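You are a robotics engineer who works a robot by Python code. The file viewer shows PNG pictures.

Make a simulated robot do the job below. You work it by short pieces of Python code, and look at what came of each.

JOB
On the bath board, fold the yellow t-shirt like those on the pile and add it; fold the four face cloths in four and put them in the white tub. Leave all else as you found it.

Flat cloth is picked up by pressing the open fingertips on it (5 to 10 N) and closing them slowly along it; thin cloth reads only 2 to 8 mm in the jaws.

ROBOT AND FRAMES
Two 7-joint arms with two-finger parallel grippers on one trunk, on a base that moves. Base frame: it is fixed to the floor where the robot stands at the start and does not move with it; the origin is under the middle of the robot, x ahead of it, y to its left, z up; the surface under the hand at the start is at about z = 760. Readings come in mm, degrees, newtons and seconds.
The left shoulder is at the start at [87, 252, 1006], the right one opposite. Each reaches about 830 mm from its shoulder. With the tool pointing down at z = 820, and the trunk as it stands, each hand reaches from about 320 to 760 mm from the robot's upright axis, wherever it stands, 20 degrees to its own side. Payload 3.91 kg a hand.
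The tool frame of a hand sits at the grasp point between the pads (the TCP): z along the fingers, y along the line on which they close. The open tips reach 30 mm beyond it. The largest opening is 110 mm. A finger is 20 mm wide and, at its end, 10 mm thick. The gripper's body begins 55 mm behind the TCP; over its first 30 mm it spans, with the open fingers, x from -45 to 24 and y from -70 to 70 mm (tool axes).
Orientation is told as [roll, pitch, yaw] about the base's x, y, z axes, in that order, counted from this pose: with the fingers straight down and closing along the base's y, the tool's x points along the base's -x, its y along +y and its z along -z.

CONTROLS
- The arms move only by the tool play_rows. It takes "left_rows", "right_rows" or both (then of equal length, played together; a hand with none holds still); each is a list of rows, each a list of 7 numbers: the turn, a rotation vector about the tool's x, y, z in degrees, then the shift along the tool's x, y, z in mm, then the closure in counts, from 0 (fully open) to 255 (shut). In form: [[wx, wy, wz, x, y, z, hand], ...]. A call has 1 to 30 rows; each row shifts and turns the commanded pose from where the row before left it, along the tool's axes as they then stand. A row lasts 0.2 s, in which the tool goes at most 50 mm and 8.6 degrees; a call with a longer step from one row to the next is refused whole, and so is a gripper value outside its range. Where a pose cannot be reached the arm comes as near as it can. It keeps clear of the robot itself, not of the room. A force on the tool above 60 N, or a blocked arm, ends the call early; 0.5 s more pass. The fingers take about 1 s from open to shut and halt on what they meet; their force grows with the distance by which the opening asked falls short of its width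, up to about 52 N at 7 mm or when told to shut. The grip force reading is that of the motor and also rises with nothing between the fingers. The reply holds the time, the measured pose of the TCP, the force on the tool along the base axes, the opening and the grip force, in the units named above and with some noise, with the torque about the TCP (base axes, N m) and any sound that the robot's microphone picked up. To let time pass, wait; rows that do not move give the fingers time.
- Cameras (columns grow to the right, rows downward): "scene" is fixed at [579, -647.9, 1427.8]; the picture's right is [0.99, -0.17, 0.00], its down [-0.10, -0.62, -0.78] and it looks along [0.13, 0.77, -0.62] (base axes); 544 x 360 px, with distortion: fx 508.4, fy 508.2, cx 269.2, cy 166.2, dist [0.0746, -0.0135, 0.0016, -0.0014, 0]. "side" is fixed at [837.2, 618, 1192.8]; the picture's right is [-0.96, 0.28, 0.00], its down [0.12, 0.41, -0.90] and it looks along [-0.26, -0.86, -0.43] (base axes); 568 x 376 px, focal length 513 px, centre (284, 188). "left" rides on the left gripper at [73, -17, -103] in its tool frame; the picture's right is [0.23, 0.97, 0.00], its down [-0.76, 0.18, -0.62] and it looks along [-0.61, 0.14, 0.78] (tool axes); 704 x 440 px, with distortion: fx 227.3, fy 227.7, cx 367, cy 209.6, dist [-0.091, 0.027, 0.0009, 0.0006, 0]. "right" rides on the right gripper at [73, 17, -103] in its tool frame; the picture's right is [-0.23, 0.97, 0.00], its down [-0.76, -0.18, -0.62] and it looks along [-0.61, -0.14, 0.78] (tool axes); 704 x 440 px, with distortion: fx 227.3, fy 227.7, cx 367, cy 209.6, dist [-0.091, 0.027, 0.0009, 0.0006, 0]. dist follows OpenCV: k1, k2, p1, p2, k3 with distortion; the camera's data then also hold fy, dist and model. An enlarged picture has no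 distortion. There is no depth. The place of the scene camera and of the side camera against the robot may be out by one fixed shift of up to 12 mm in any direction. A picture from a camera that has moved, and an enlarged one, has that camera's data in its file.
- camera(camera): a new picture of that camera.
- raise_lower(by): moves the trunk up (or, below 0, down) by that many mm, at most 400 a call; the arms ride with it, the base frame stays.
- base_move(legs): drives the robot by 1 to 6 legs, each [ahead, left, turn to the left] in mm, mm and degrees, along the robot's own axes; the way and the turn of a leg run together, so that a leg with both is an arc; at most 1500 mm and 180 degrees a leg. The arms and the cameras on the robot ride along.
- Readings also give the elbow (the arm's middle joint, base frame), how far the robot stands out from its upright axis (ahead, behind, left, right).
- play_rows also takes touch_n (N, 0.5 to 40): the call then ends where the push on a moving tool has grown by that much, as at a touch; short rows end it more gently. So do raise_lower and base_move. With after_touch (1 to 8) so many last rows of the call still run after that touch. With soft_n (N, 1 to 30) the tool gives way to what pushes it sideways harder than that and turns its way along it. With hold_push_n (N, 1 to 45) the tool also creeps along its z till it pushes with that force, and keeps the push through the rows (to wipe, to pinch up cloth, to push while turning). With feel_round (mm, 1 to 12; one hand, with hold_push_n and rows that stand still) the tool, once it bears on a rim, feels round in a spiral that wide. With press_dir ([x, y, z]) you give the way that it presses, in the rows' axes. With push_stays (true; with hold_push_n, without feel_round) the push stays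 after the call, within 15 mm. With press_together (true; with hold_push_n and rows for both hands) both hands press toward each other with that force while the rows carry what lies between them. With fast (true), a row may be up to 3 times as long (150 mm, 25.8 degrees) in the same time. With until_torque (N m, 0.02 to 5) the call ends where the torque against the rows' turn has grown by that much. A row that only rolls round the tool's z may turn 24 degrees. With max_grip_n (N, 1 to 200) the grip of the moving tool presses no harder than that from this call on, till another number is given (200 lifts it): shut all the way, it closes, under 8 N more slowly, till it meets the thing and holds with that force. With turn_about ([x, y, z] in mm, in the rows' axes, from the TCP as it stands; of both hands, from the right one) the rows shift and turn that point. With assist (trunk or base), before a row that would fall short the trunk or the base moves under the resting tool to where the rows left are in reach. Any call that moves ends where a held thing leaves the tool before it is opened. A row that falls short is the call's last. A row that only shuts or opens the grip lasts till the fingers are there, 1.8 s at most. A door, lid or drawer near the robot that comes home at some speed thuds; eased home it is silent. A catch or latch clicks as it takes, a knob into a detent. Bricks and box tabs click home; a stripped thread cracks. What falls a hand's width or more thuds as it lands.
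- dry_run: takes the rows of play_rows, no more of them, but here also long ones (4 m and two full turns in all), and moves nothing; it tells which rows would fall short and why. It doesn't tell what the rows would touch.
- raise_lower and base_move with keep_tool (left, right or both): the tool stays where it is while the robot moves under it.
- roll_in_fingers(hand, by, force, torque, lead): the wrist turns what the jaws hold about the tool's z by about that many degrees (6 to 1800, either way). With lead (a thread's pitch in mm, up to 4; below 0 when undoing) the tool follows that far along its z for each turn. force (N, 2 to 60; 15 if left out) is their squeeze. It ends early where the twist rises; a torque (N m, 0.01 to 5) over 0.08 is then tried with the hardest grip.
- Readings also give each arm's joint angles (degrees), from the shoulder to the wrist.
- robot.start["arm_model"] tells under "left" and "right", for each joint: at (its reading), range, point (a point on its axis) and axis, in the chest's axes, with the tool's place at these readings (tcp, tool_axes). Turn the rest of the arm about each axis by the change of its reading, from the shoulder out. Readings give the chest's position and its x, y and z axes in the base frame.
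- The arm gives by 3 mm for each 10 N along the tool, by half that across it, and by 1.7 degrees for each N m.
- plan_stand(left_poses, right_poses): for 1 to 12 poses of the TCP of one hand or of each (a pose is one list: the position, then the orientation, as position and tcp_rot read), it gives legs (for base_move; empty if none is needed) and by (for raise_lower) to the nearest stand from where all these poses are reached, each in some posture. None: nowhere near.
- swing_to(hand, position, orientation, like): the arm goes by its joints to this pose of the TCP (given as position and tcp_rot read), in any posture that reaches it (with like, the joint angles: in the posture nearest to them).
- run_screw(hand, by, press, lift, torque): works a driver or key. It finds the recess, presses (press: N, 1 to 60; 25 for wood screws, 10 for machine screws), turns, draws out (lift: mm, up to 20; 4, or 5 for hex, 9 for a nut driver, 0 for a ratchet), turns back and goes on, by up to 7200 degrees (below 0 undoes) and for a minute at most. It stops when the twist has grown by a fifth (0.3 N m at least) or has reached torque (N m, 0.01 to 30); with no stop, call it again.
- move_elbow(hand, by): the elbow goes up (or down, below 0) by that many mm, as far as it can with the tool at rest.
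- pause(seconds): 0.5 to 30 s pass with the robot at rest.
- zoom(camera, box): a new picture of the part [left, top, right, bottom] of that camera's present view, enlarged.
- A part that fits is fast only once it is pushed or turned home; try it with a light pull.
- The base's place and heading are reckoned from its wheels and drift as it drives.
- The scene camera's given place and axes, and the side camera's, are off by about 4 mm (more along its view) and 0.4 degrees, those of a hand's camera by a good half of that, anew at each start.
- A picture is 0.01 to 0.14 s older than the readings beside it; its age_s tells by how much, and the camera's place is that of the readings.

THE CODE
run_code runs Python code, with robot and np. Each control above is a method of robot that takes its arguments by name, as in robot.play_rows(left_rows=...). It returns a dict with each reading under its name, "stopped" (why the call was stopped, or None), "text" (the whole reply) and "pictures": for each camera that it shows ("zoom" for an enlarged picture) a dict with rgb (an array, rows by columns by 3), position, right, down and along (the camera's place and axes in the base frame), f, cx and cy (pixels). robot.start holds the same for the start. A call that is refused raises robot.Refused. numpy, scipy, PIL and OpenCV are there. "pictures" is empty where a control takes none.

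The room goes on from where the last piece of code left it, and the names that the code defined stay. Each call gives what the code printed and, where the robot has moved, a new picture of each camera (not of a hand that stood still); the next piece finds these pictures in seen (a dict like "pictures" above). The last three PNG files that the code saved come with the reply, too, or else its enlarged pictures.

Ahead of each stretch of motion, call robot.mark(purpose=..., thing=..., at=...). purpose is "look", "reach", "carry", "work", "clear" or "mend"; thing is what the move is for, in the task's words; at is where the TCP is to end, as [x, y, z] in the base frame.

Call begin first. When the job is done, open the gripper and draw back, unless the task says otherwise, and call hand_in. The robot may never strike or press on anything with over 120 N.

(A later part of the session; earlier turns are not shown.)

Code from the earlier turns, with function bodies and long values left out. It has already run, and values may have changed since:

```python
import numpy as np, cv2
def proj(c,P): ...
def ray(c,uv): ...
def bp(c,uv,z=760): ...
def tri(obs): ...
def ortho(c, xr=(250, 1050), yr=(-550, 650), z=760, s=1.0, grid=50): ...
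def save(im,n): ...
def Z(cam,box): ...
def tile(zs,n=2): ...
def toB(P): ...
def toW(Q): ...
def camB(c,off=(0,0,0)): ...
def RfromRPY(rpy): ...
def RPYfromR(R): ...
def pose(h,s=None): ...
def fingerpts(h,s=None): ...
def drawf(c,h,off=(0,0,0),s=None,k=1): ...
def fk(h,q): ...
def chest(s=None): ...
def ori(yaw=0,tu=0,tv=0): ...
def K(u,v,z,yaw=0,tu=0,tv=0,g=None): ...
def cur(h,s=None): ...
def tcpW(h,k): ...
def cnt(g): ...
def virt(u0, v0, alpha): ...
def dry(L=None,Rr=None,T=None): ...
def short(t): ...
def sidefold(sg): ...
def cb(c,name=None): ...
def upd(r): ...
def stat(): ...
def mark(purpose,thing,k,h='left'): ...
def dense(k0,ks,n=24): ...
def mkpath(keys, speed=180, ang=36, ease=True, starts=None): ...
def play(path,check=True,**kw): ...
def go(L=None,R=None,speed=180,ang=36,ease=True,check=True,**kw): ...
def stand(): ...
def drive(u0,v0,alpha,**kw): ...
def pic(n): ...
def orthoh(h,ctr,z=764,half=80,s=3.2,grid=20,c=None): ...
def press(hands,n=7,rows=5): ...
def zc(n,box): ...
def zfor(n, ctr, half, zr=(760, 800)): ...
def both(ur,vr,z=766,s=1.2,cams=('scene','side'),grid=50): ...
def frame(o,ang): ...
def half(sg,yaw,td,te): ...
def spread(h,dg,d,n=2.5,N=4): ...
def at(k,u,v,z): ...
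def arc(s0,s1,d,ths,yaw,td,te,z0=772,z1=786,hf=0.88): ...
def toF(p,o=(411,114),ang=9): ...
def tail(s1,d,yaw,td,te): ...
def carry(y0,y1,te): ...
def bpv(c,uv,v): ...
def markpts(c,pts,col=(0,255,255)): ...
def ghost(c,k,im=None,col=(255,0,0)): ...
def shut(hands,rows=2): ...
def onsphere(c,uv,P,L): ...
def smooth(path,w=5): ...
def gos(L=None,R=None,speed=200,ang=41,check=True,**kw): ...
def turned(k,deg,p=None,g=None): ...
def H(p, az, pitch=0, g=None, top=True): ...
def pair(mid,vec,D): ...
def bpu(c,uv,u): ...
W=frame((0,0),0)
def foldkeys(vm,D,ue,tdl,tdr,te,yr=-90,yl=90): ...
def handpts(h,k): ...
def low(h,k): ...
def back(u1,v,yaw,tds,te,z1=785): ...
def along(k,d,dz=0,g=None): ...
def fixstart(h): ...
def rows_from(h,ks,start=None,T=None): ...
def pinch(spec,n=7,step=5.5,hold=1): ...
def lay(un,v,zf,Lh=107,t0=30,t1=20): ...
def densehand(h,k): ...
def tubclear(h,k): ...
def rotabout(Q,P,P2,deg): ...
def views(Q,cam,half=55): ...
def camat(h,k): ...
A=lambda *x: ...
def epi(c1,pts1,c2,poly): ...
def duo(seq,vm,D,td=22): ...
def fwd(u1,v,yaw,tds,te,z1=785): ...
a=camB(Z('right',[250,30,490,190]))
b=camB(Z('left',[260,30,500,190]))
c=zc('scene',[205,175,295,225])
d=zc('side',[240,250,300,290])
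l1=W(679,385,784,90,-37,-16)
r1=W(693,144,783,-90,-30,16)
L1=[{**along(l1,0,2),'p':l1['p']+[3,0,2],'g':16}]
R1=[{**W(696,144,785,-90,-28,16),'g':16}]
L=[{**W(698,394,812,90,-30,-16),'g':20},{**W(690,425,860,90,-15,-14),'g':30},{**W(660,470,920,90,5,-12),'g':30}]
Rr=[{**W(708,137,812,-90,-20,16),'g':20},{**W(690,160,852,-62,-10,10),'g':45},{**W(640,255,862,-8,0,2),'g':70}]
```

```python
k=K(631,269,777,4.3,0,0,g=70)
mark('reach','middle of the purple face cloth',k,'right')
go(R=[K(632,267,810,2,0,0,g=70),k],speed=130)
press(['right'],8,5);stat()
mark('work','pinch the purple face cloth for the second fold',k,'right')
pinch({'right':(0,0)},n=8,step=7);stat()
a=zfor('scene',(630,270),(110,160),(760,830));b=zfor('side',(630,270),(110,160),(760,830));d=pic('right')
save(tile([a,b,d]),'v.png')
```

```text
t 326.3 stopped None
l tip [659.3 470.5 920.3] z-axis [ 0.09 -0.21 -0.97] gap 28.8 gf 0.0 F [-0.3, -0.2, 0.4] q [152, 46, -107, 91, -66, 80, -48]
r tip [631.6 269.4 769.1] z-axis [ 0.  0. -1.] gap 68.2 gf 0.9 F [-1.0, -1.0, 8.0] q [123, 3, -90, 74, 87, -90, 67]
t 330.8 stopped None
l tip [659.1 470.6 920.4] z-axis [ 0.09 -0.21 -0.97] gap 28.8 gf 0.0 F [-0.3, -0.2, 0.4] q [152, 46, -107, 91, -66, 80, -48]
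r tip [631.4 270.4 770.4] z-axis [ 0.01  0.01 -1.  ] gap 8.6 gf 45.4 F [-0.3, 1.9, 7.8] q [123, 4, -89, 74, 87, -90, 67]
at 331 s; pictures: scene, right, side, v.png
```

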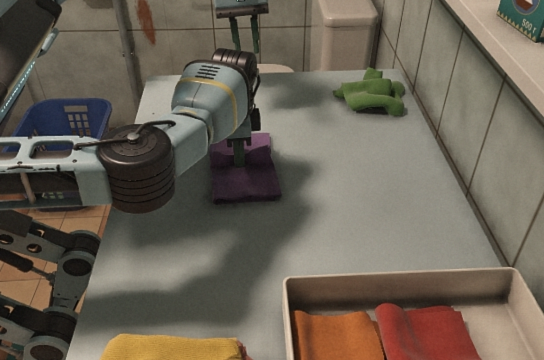

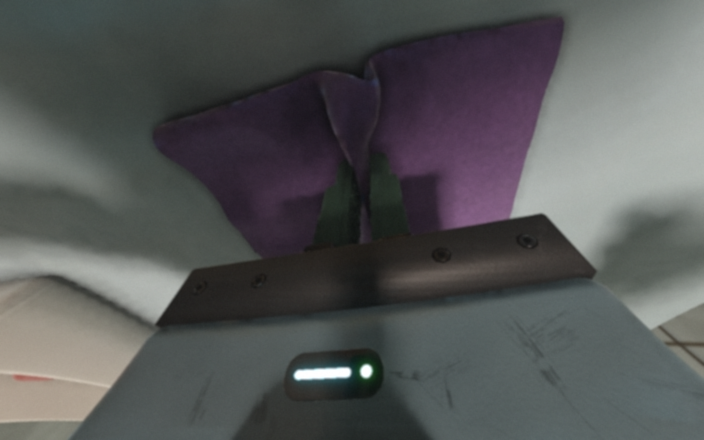

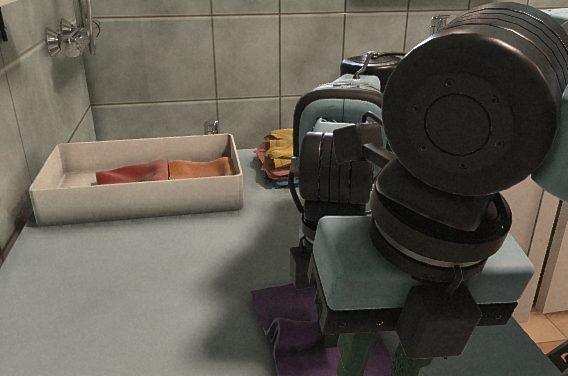

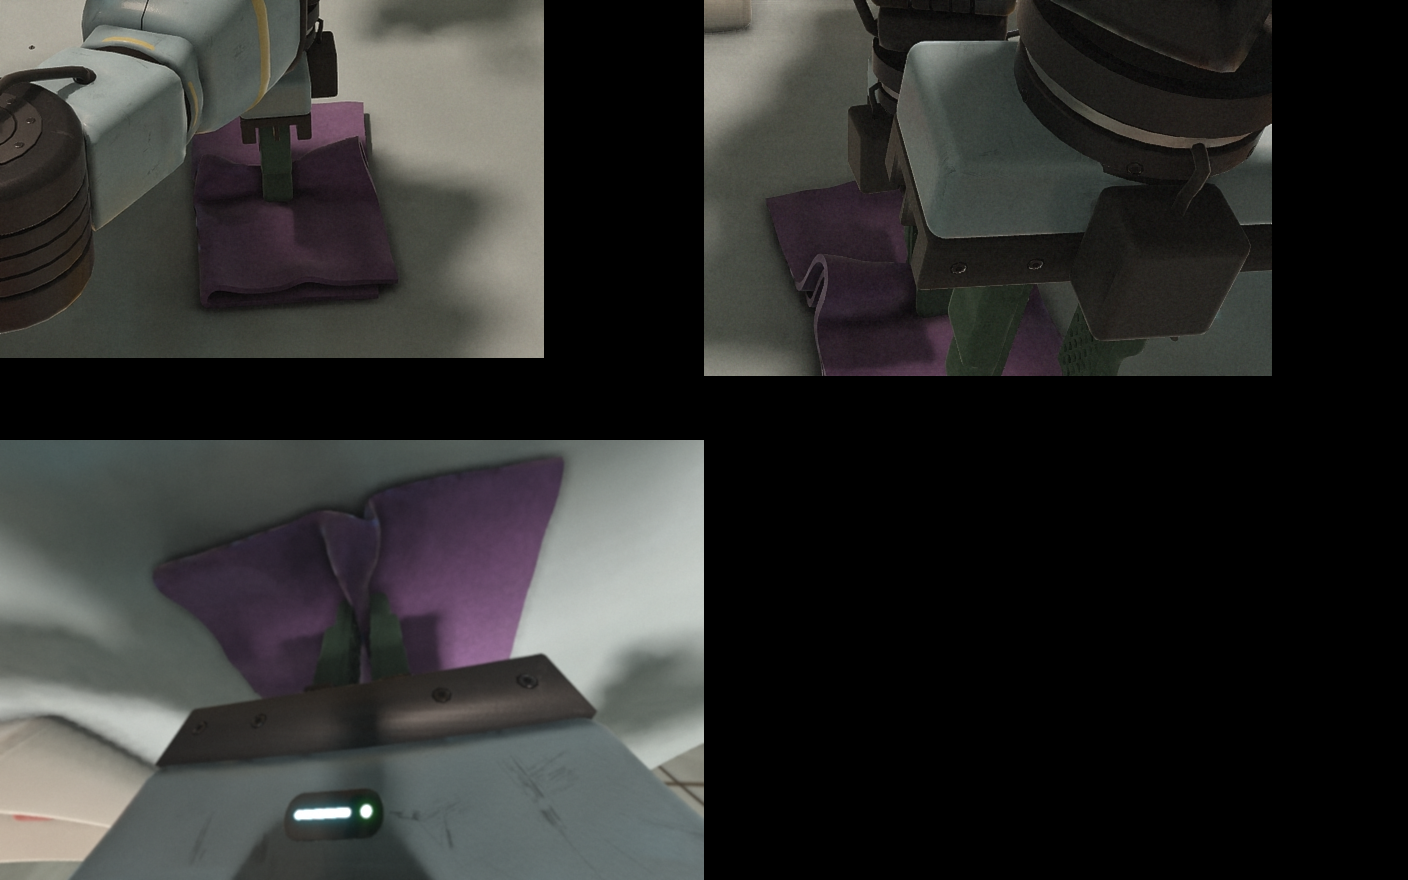

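```python
ks=lay(738,-181,788)
Rr=[K(631,270,830,2,0),K(640,240,915,-20,8),K(690,120,975,-60,18),K(790,-70,990,-88,27),ks[0]]
print(short(dry(None,Rr+ks[1:])))
for k in ks: print(np.round(k['p']),tubclear('right',{**k,'g':9}))
mark('carry','purple face cloth to the white tub',ks[-1],'right')
r=gos(R=Rr,speed=200)
stat()
a=zfor('side',(830,-180),(150,110),(766,990));d=pic('right');b=zfor('scene',(830,-150),(150,60),(766,980))
save(tile([a,d,b]),'v.png')
save(orthoh('right',(800,-180),z=785,half=160,s=2),'h.png')
```

```text
every row is in reach
[ 856. -181.  980.] {'finger': 163, 'body': 189, 'cam': 246, 'wrist': 276}
[ 874. -181.  907.] {'finger': 109, 'body': 121, 'cam': 173, 'wrist': 206}
[ 854. -181.  893.] {'finger': 102, 'body': 107, 'cam': 159, 'wrist': 189}
[ 816. -181.  883.] {'finger': 98, 'body': 89, 'cam': 151, 'wrist': 183}
[ 784. -181.  859.] {'finger': 68, 'body': 70, 'cam': 131, 'wrist': 168}
[ 766. -181.  833.] {'finger': 41, 'body': 55, 'cam': 107, 'wrist': 151}
[ 760. -181.  812.] {'finger': 29, 'body': 39, 'cam': 88, 'wrist': 134}
t 335.6 stopped None
l tip [659.7 470.4 920.2] z-axis [ 0.09 -0.21 -0.97] gap 28.8 gf 0.0 F [-0.3, 0.1, 0.1] q [152, 46, -107, 91, -66, 80, -48]
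r tip [ 858.4 -180.3  981.3] z-axis [ 0.49 -0.01 -0.87] gap 8.0 gf 42.0 F [-0.7, -0.2, -0.8] q [137, 33, -78, 39, 78, -80, 95]
at 337 s; pictures: scene, right, side, v.png, h.png
```

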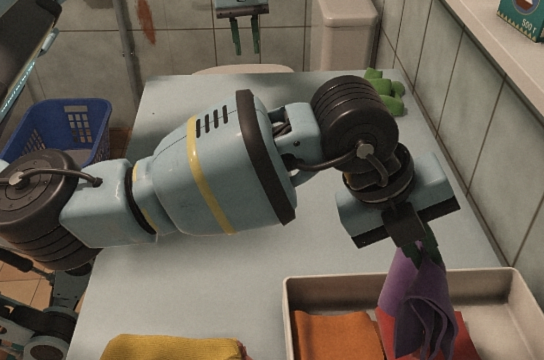

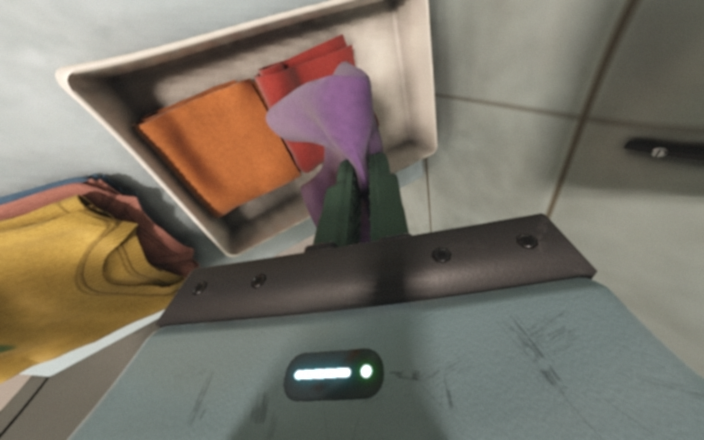

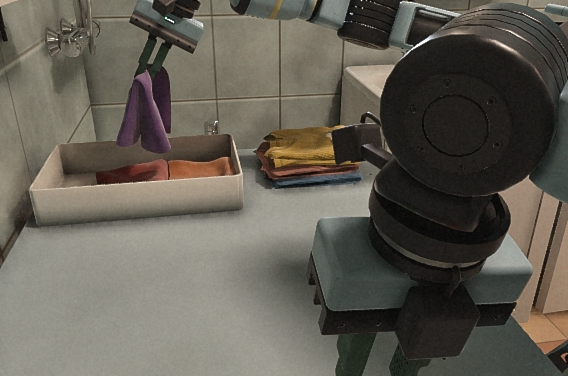

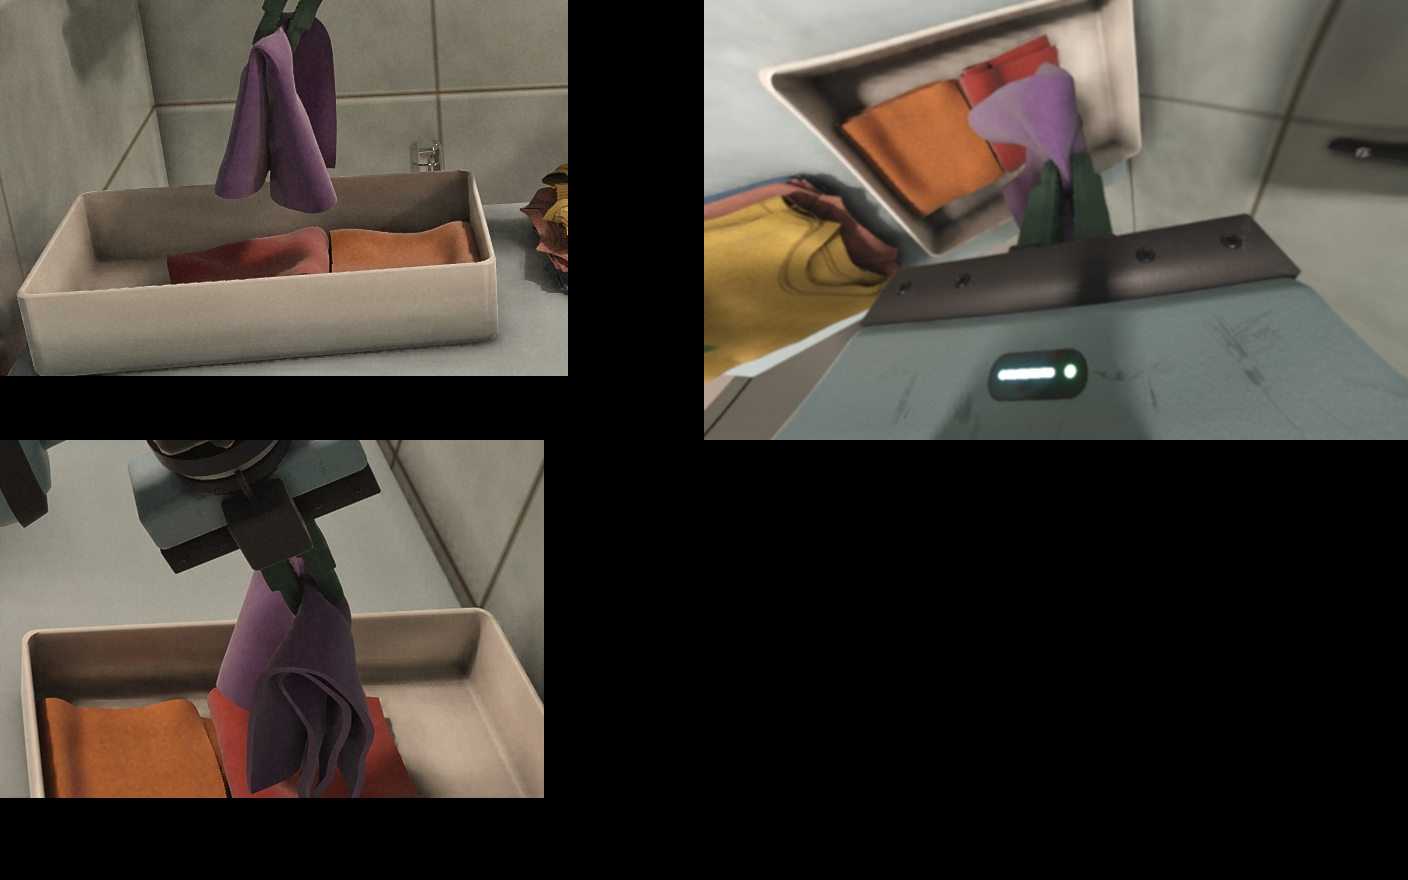

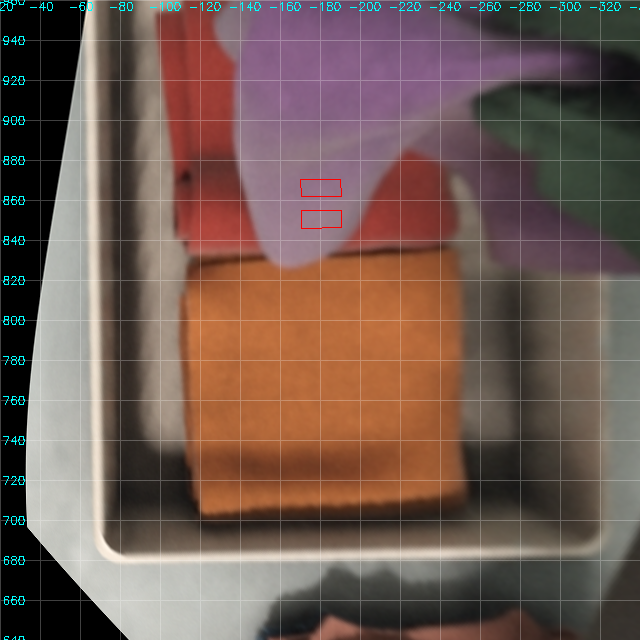

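```python
ks=[K(877,-181,918,-90,32),K(857,-181,900,-90,30),K(818,-181,886,-90,28),K(785,-181,861,-90,25),K(765,-181,835,-90,22),K(757,-181,813,-90,20)]
print(short(dry(None,ks)))
r=go(R=ks,speed=90)
stat()
a=zfor('side',(790,-180),(130,110),(766,880));b=zfor('scene',(800,-150),(130,60),(766,850));d=pic('right')
save(tile([a,b,d]),'v.png')
```

```text
every row is in reach
t 340.8 stopped None
l tip [659.7 470.5 920. ] z-axis [ 0.09 -0.21 -0.97] gap 28.8 gf 0.1 F [-0.4, 0.2, 0.0] q [152, 46, -107, 91, -66, 80, -48]
r tip [ 757.8 -180.5  812.7] z-axis [ 0.34  0.01 -0.94] gap 8.0 gf 41.9 F [-0.2, -0.3, -0.2] q [122, 54, -82, 77, 79, -76, 114]
at 341 s; pictures: scene, right, side, v.png
```

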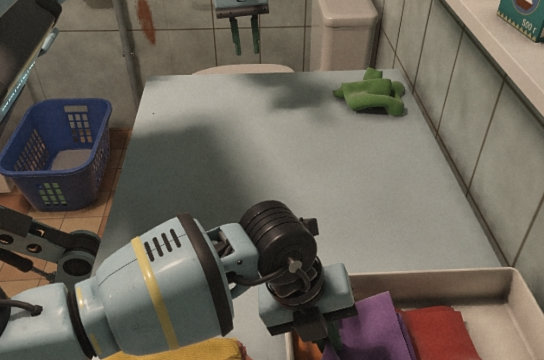

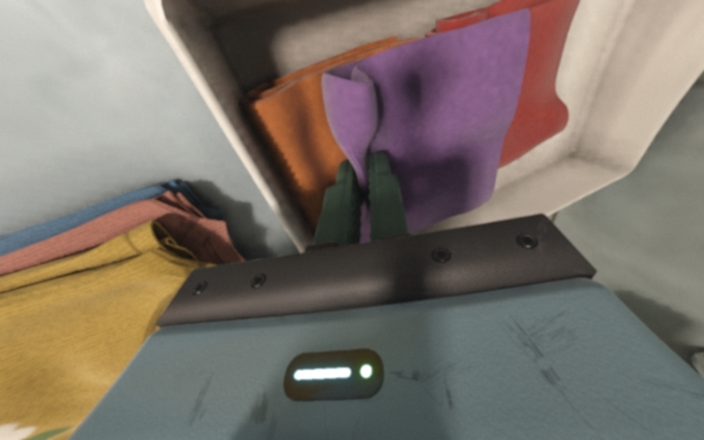

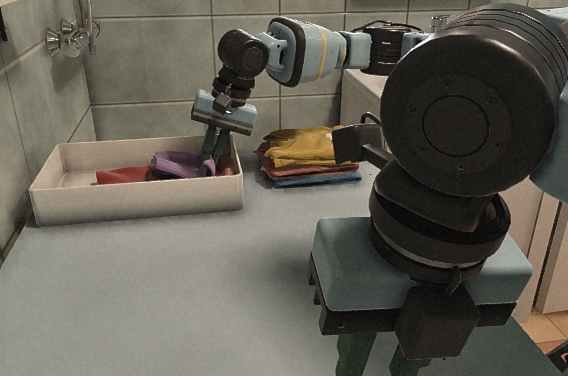

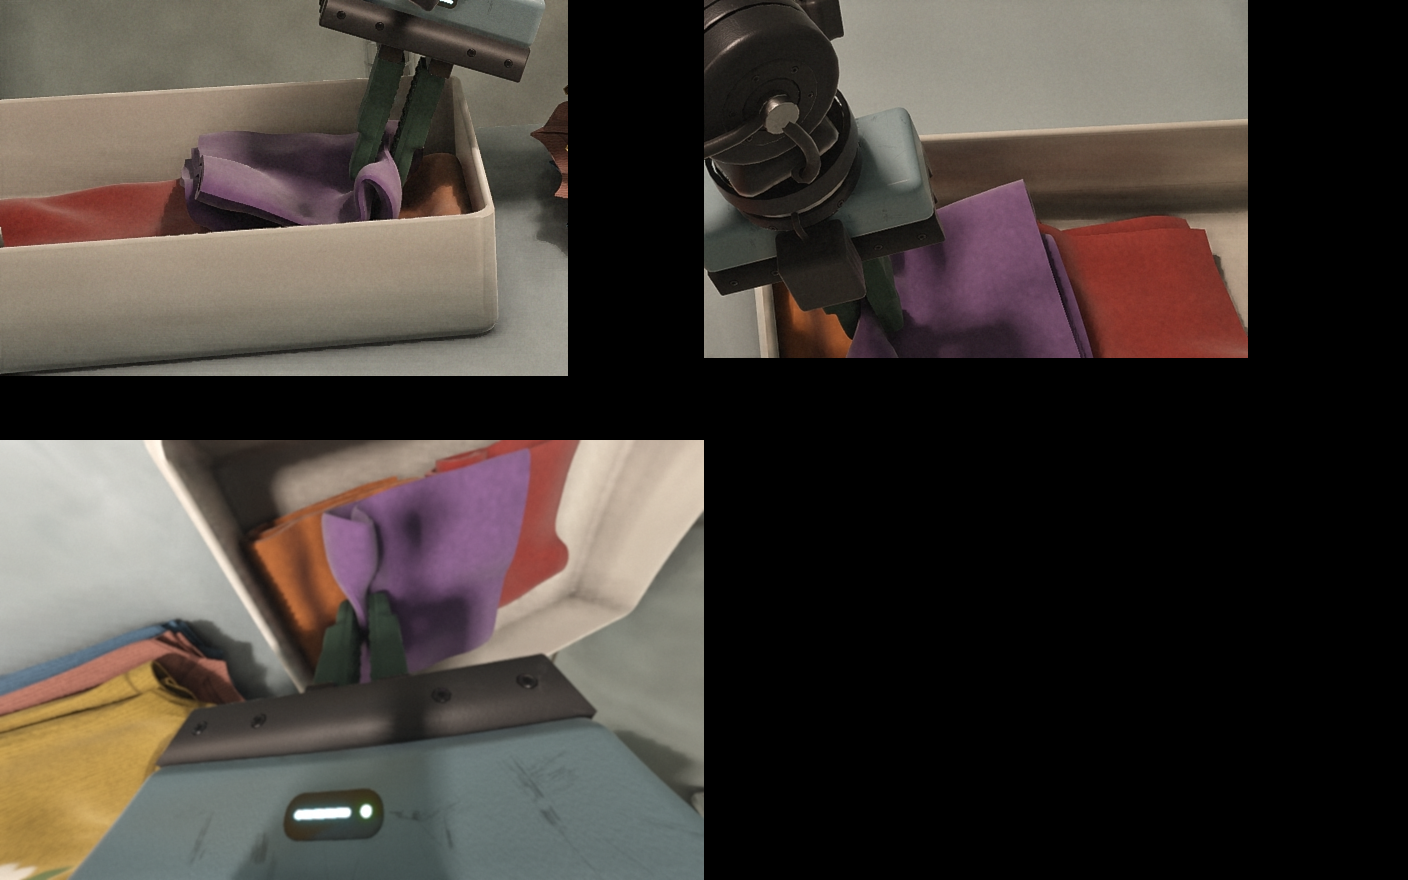

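```python
rel=[K(744,-181,816,-90,17),K(742,-181,818,-90,14,g=21),K(737,-181,823,-90,8,g=23),K(733,-181,831,-90,3,g=23),K(732,-181,856,-90,2,g=23)]
for k in rel: print(np.round(k['p']),tubclear('right',{**k,'g':k['g'] or 9}))
up=[K(735,-160,925,-88,10,g=26)]
print(short(dry(None,rel+up)))
go(R=rel[:1],speed=50)
mark('clear','purple face cloth in the tub',up[-1],'right')
go(R=rel[1:],speed=70,ease=True)
go(R=up,speed=160)
stat()
a=zfor('side',(830,-180),(160,110),(766,880));b=zfor('scene',(830,-150),(160,60),(766,850));d=pic('right')
save(tile([a,b,d]),'v.png')
save(orthoh('right',(830,-180),z=805,half=160,s=2),'h.png')
```

```text
[ 744. -181.  816.] {'finger': 17, 'body': 51, 'cam': 94, 'wrist': 146}
[ 742. -181.  818.] {'finger': 11, 'body': 55, 'cam': 98, 'wrist': 151}
[ 737. -181.  823.] {'finger': 13, 'body': 66, 'cam': 106, 'wrist': 161}
[ 733. -181.  831.] {'finger': 12, 'body': 78, 'cam': 116, 'wrist': 173}
[ 732. -181.  856.] {'finger': 22, 'body': 104, 'cam': 141, 'wrist': 199}
every row is in reach
t 344.7 stopped None
l tip [659.7 470.5 919.9] z-axis [ 0.09 -0.21 -0.97] gap 28.8 gf 0.2 F [-0.3, 0.1, 0.2] q [152, 46, -107, 91, -66, 80, -48]
r tip [ 735.7 -160.2  926.1] z-axis [ 0.17 -0.01 -0.98] gap 24.8 gf 0.1 F [-0.5, -0.3, -0.3] q [134, 47, -80, 69, 85, -98, 110]
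at 345 s; pictures: scene, right, side, v.png, h.png
```

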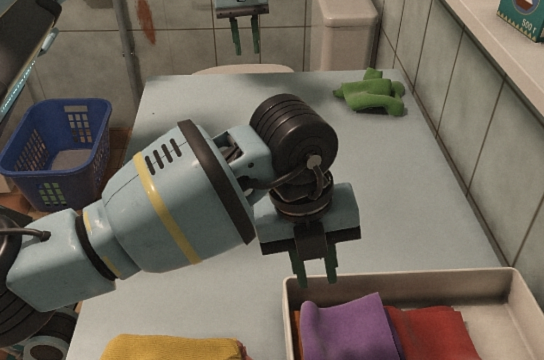

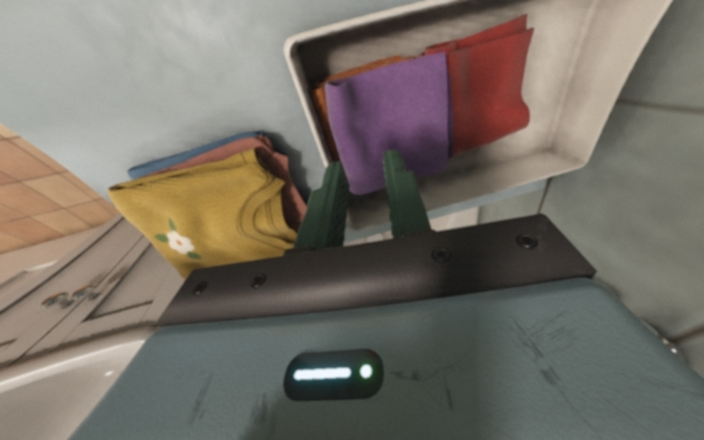

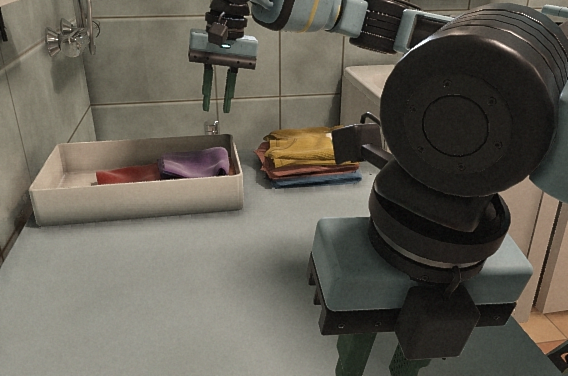

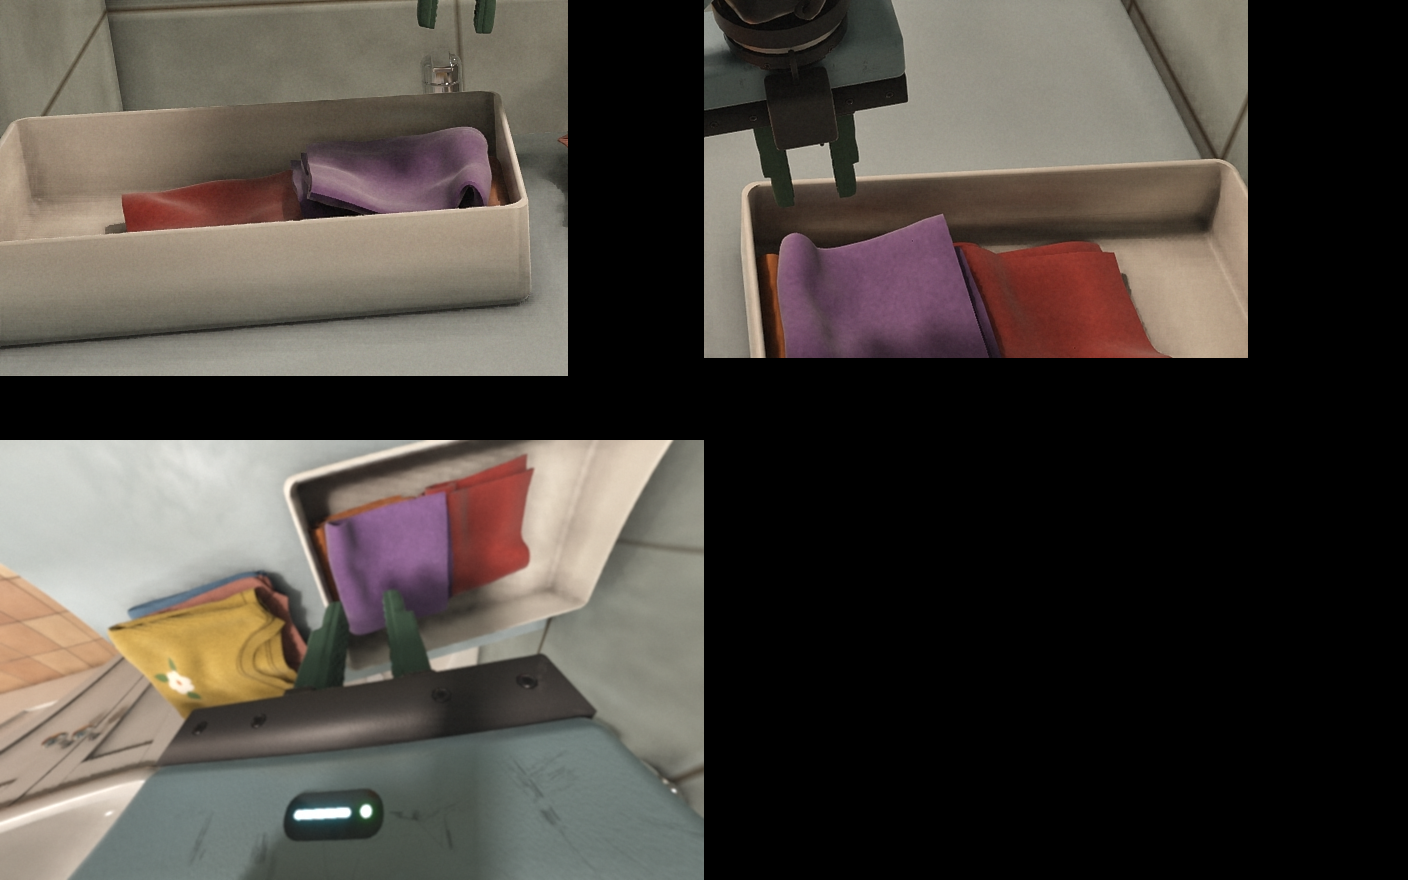

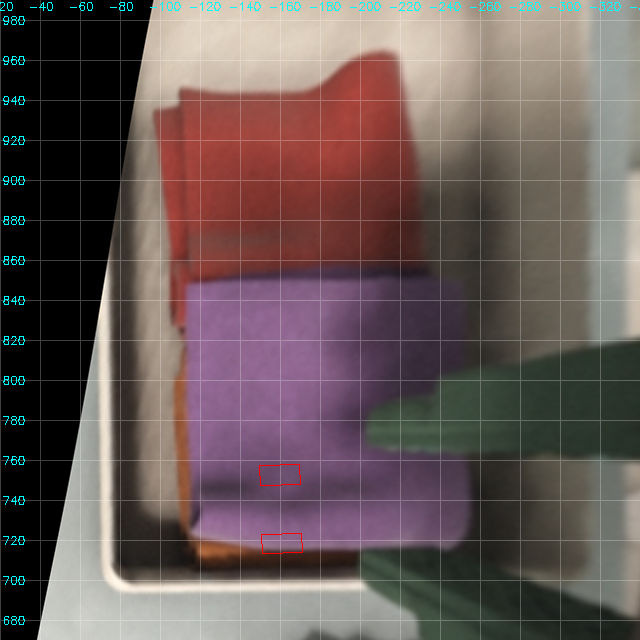

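```python
a=zc('scene',[326,60,416,120]);b=camB(Z('left',[30,20,230,200]));c=camB(Z('left',[150,90,240,180]));d=zc('scene',[328,78,368,105])
save(tile([a,b,d,c]),'v.png')
save(both((820,1080),(400,680),z=785,s=2.2,cams=('scene','left'),grid=20),'o.png')
```

```text
at 345 s; pictures: v.png, o.png
```

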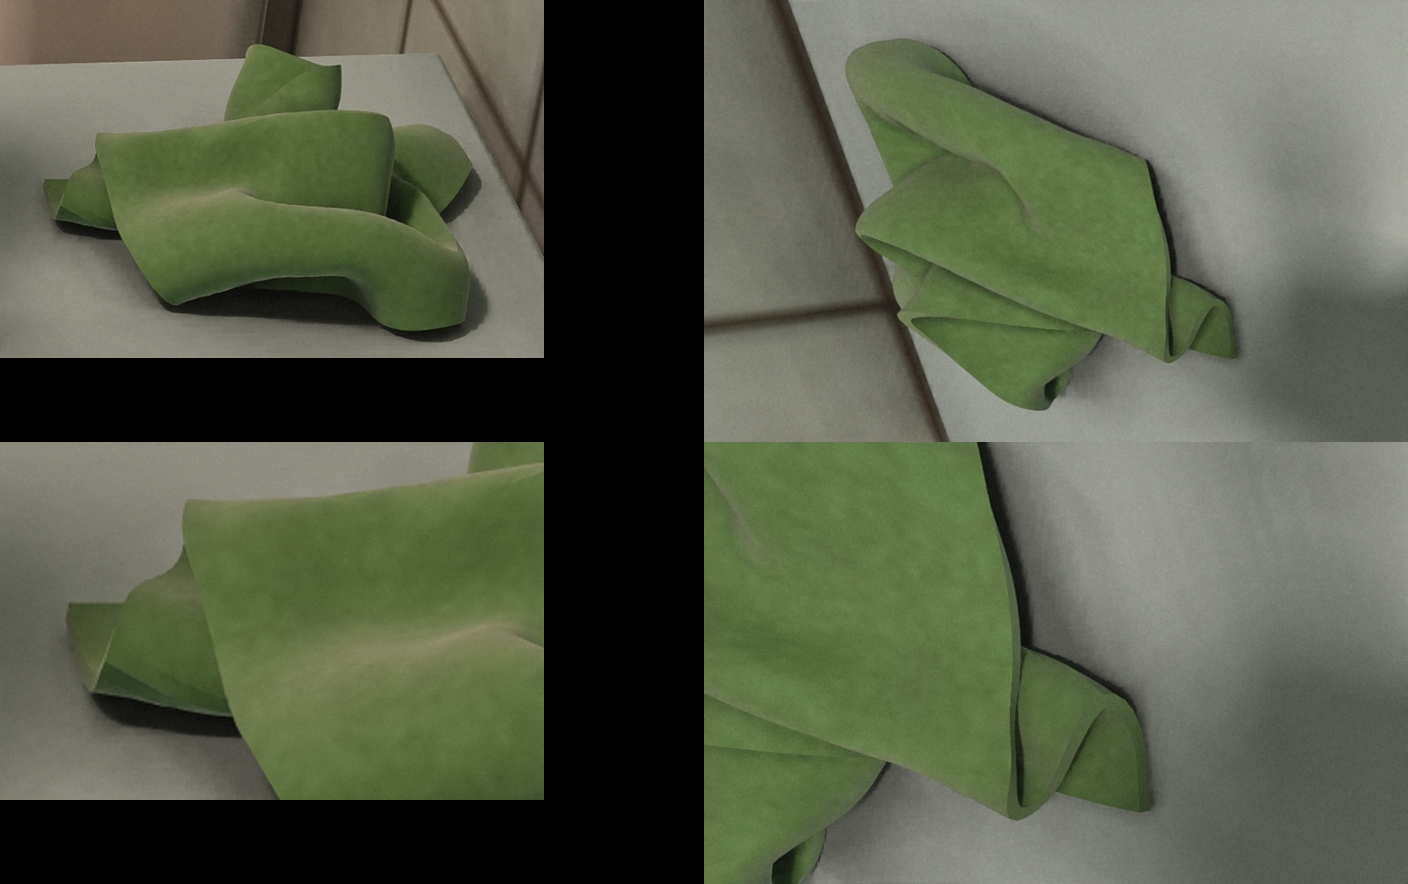

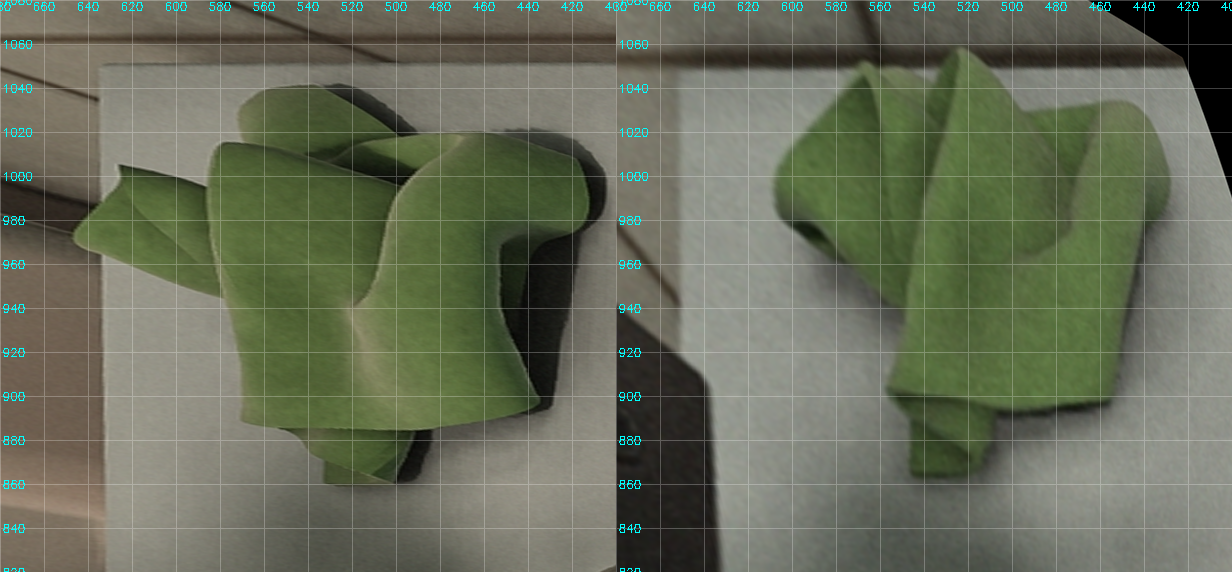

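```python
for nm,(p,q) in {'G2':((68,162),(443,368)),'fold2':((93,251),(408,256)),'ridge':((188,58),(313,376)),'mid':((135,145),(365,320))}.items():
    P,e=tri([(d,A(*p)),(c,A(*q))]);print(nm,np.round(P,1),np.round(e,1),'left@z',np.round(bp(c,A(*q),P[2]),1),np.round(bp(c,A(*q),768),1))
P,e=tri([(a,A(175,303)),(b,A(443,159))]);print('G1',np.round(P),e)
P,e=tri([(a,A(340,66)),(b,A(196,315))]);print('G3',np.round(P),e)
for ts in(20,25,30):
    kg=W(880,537,770,0,ts,-3,g=30)
    print(ts,short(dry([W(760,505,880,45,18,-8),along(kg,-45),kg])),low('left',kg))
```

```text
G2 [865.3 547.8 777.7] [2.6 2.6] left@z [868.4 549.1 777.7] [875.3 553.3 768. ]
fold2 [867.2 514.9 780.1] [5.5 5.5] left@z [873.8 517.2 780.1] [882.7 521.1 768. ]
ridge [886.5 549.6 798.7] [2.7 2.7] left@z [889.9 551.2 798.7] [915.9 565.6 768. ]
mid [875.4 532.9 790.7] [3.6 3.6] left@z [879.8 534.7 790.7] [897.6 543.6 768. ]
G1 [904. 454. 774.] [1.8586523075162285, 1.8586523075165784]
G3 [981. 541. 833.] [2.372763106471656, 2.3727631064715573]
20 left hand would fall short: row 3 (row 3: joint 7 at its end (1 is at the shoulder); short by 9.0 mm and 0.0 degrees {'finger': 765, 'body': 838, 'cam': 846, 'wrist': 919}
25 every row is in reach {'finger': 765, 'body': 833, 'cam': 834, 'wrist': 909}
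30 every row is in reach {'finger': 764, 'body': 828, 'cam': 820, 'wrist': 898}
at 345 s; pictures: scene, side
```

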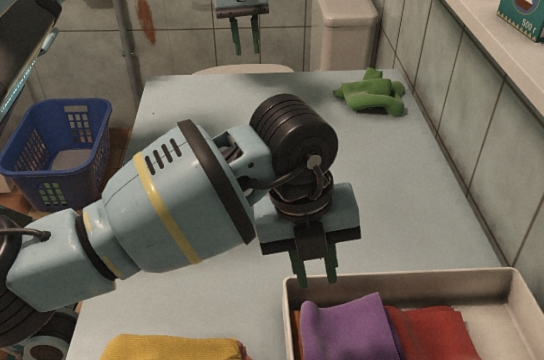

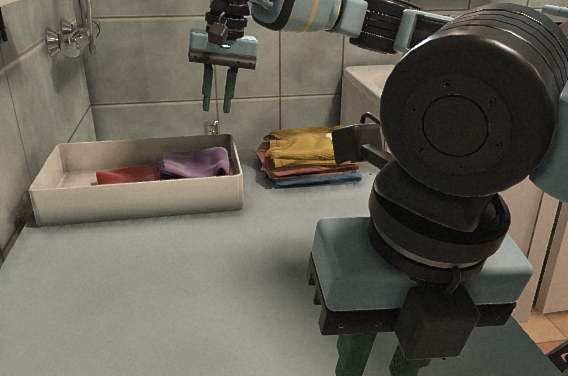

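```python
c_old=c
kg=W(880,545,770,0,26,-3,g=30)
mark('reach','corner of the green face cloth',kg,'left')
L=[W(760,510,885,45,18,-8,g=30),along(kg,-62,g=30)]
print(short(dry(L)))
go(L=L,speed=200,ang=41)
stat()
a=camB(Z('left',[270,50,470,175]));b=zc('scene',[318,68,378,108])
save(tile([a,b]),'v.png')
```

```text
every row is in reach
t 347.7 stopped None
l tip [852.7 547.2 825.2] z-axis [ 0.43 -0.05 -0.9 ] gap 28.8 gf 0.0 F [-0.2, -0.2, 0.2] q [134, 33, -105, 55, -86, 61, -158]
r tip [ 735.2 -160.3  924.8] z-axis [ 0.17 -0.01 -0.98] gap 24.8 gf 0.2 F [-0.2, -0.1, -0.4] q [136, 47, -82, 69, 87, -97, 110]
at 348 s; pictures: scene, left, side, v.png
```

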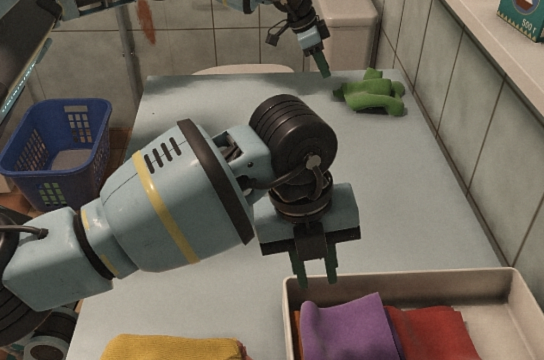

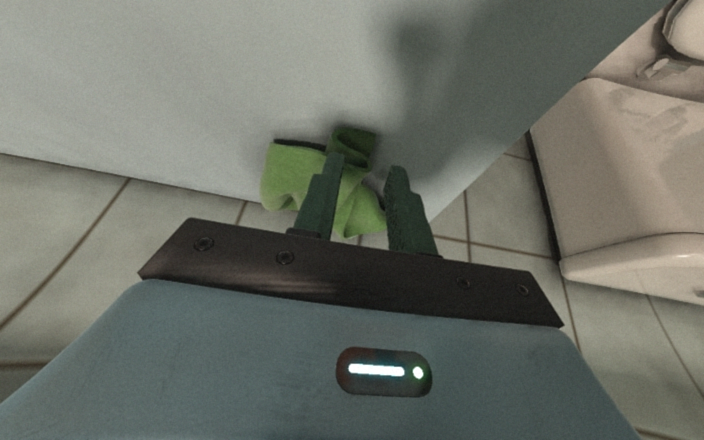

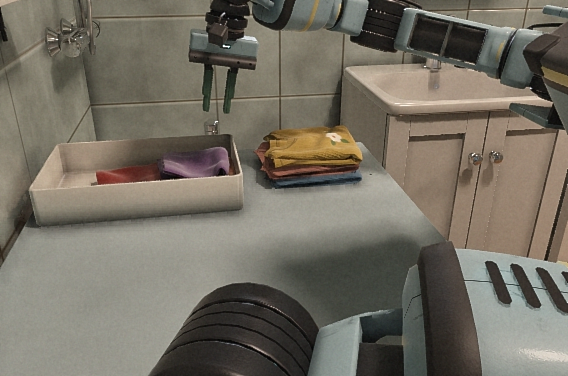

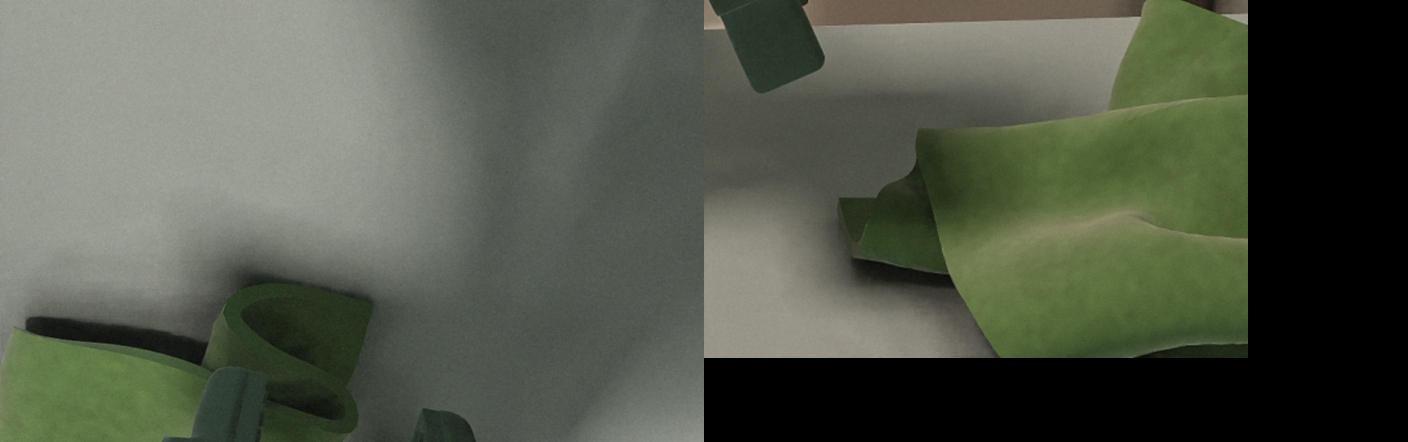

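```python
a=camB(Z('left',[250,110,400,204]));b=zc('scene',[340,92,400,122]);e_=camB(Z('left',[255,125,315,162]))
save(tile([a,b,e_]),'v.png')
```

```text
at 348 s; pictures: v.png
```

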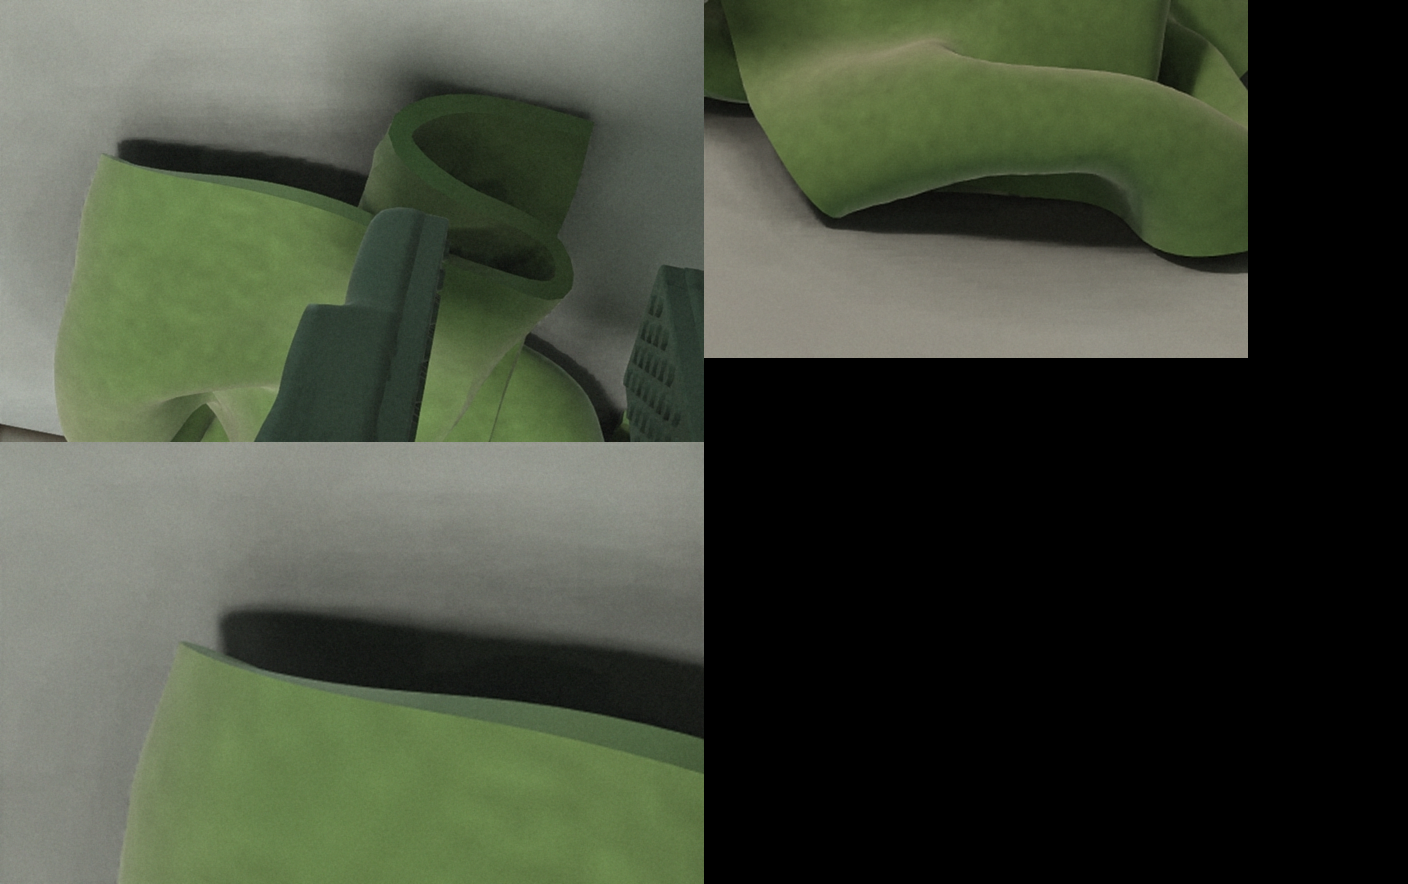

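```python
for nm,(p,q) in {'G2':((590,123),(443,368)),'fold2':((400,128),(408,256)),'ridge':((563,280),(313,376))}.items():
    P,e=tri([(a,A(*p)),(c_old,A(*q))]);print(nm,np.round(P,1),np.round(e,1))
print('lower layer edge');epi(a,[(590,123),(540,112),(490,103),(440,102),(410,113)],c_old,[(443,368),(440,330),(436,300),(425,270),(410,257)])
print('middle layer edge');epi(a,[(400,135),(420,168),(460,195),(510,220),(550,243),(565,270)],c_old,[(408,257),(392,275),(372,305),(355,335),(335,365),(318,376)])
print('side edge on board',[np.round(bp(a,A(*q),770),1) for q in[(590,123),(578,170),(558,230)]])
save(orthoh('left',(885,535),z=770,half=50,s=6,grid=10),'h.png')
```

```text
G2 [870.3 550.  773.2] [1.3 1.3]
fold2 [871.6 516.2 782.6] [0.4 0.4]
ridge [893.2 552.3 792.7] [1.9 1.9]
lower layer edge
(590, 123) [878.8 550.2 763. ] 0.0
(540, 112) [878.4 540.2 763.7] 0.0
(490, 103) [898.8 529.4 744.1] 0.0
(440, 102) [873.6 521.9 772.9] 0.9
(410, 113) [865.4 518.2 784.8] 0.6
middle layer edge
(400, 135) [871.  516.3 784.2] 0.0
(420, 168) [872.2 521.1 789.5] 0.0
(460, 195) [877.5 528.7 788.9] 0.0
(510, 220) [885.2 538.6 785.7] 0.0
(550, 243) [891.9 547.3 783.6] 0.0
(565, 270) [891.6 551.2 789.6] 0.0
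side edge on board [array([871.9, 549.6, 770. ]), array([884.8, 549.9, 770. ]), array([904.1, 549.4, 770. ])]
at 348 s; pictures: h.png
```

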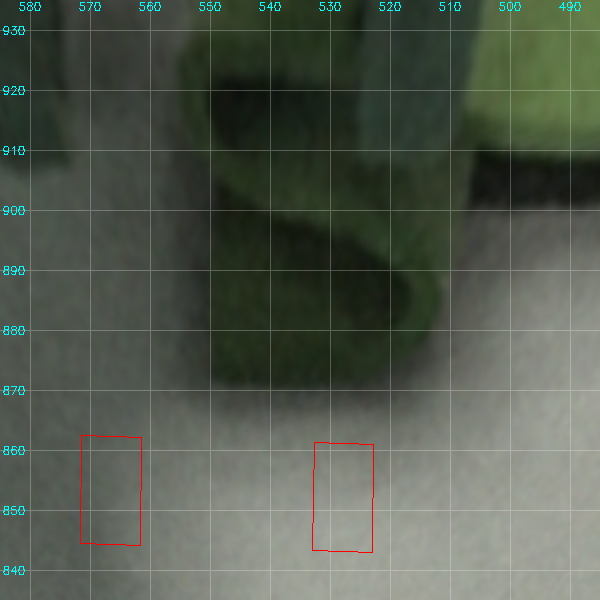

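```python
Fg=frame((871,550),55)
for ts in (30,33,36,40):
    kg=Fg(6.5,-1,775,0,ts,-4,g=20)
    print(ts,short(dry([along(kg,-25),kg,along(kg,5)])),low('left',kg))
```

```text
30 every row is in reach {'finger': 769, 'body': 832, 'cam': 825, 'wrist': 902}
33 every row is in reach {'finger': 768, 'body': 829, 'cam': 817, 'wrist': 895}
36 every row is in reach {'finger': 768, 'body': 825, 'cam': 809, 'wrist': 888}
40 every row is in reach {'finger': 768, 'body': 821, 'cam': 798, 'wrist': 878}
at 348 s; pictures: scene, side
```

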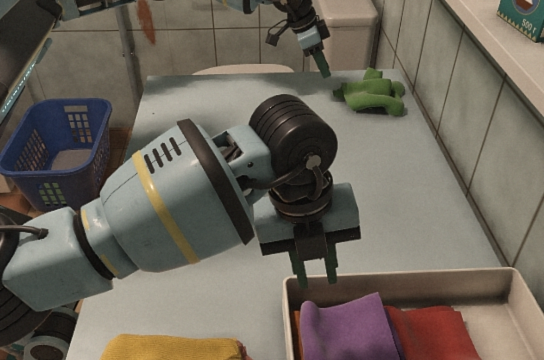

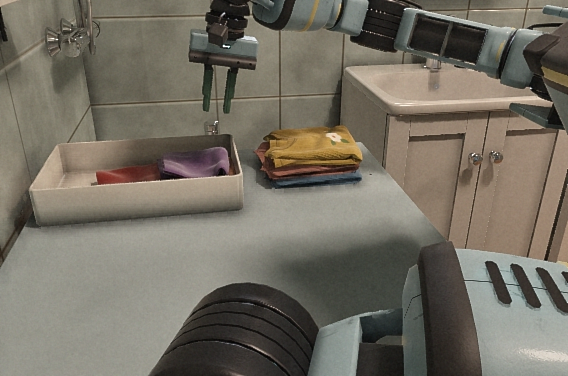

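```python
kg=Fg(6.5,1,776,0,30,-4,g=20)
go(L=[along(kg,-24,g=20)],speed=120,ang=41)
stat()
a=camB(Z('left',[290,100,440,194]));b=zc('scene',[318,68,368,101])
im=ghost(a,kg)
save(tile([dict(rgb=im),b]),'v.png')
save(orthoh('left',(880,545),z=771,half=40,s=7,grid=10),'h.png')
```

```text
t 349.9 stopped None
l tip [865.2 547.5 797.4] z-axis [ 0.34  0.37 -0.86] gap 18.8 gf 0.1 F [-0.4, 0.0, 0.3] q [131, 16, -114, 40, -99, 71, -97]
r tip [ 735.  -160.1  924.9] z-axis [ 0.17 -0.01 -0.98] gap 24.8 gf 0.0 F [-0.3, -0.3, -0.4] q [136, 47, -82, 69, 87, -97, 110]
at 350 s; pictures: scene, left, side, v.png, h.png
```

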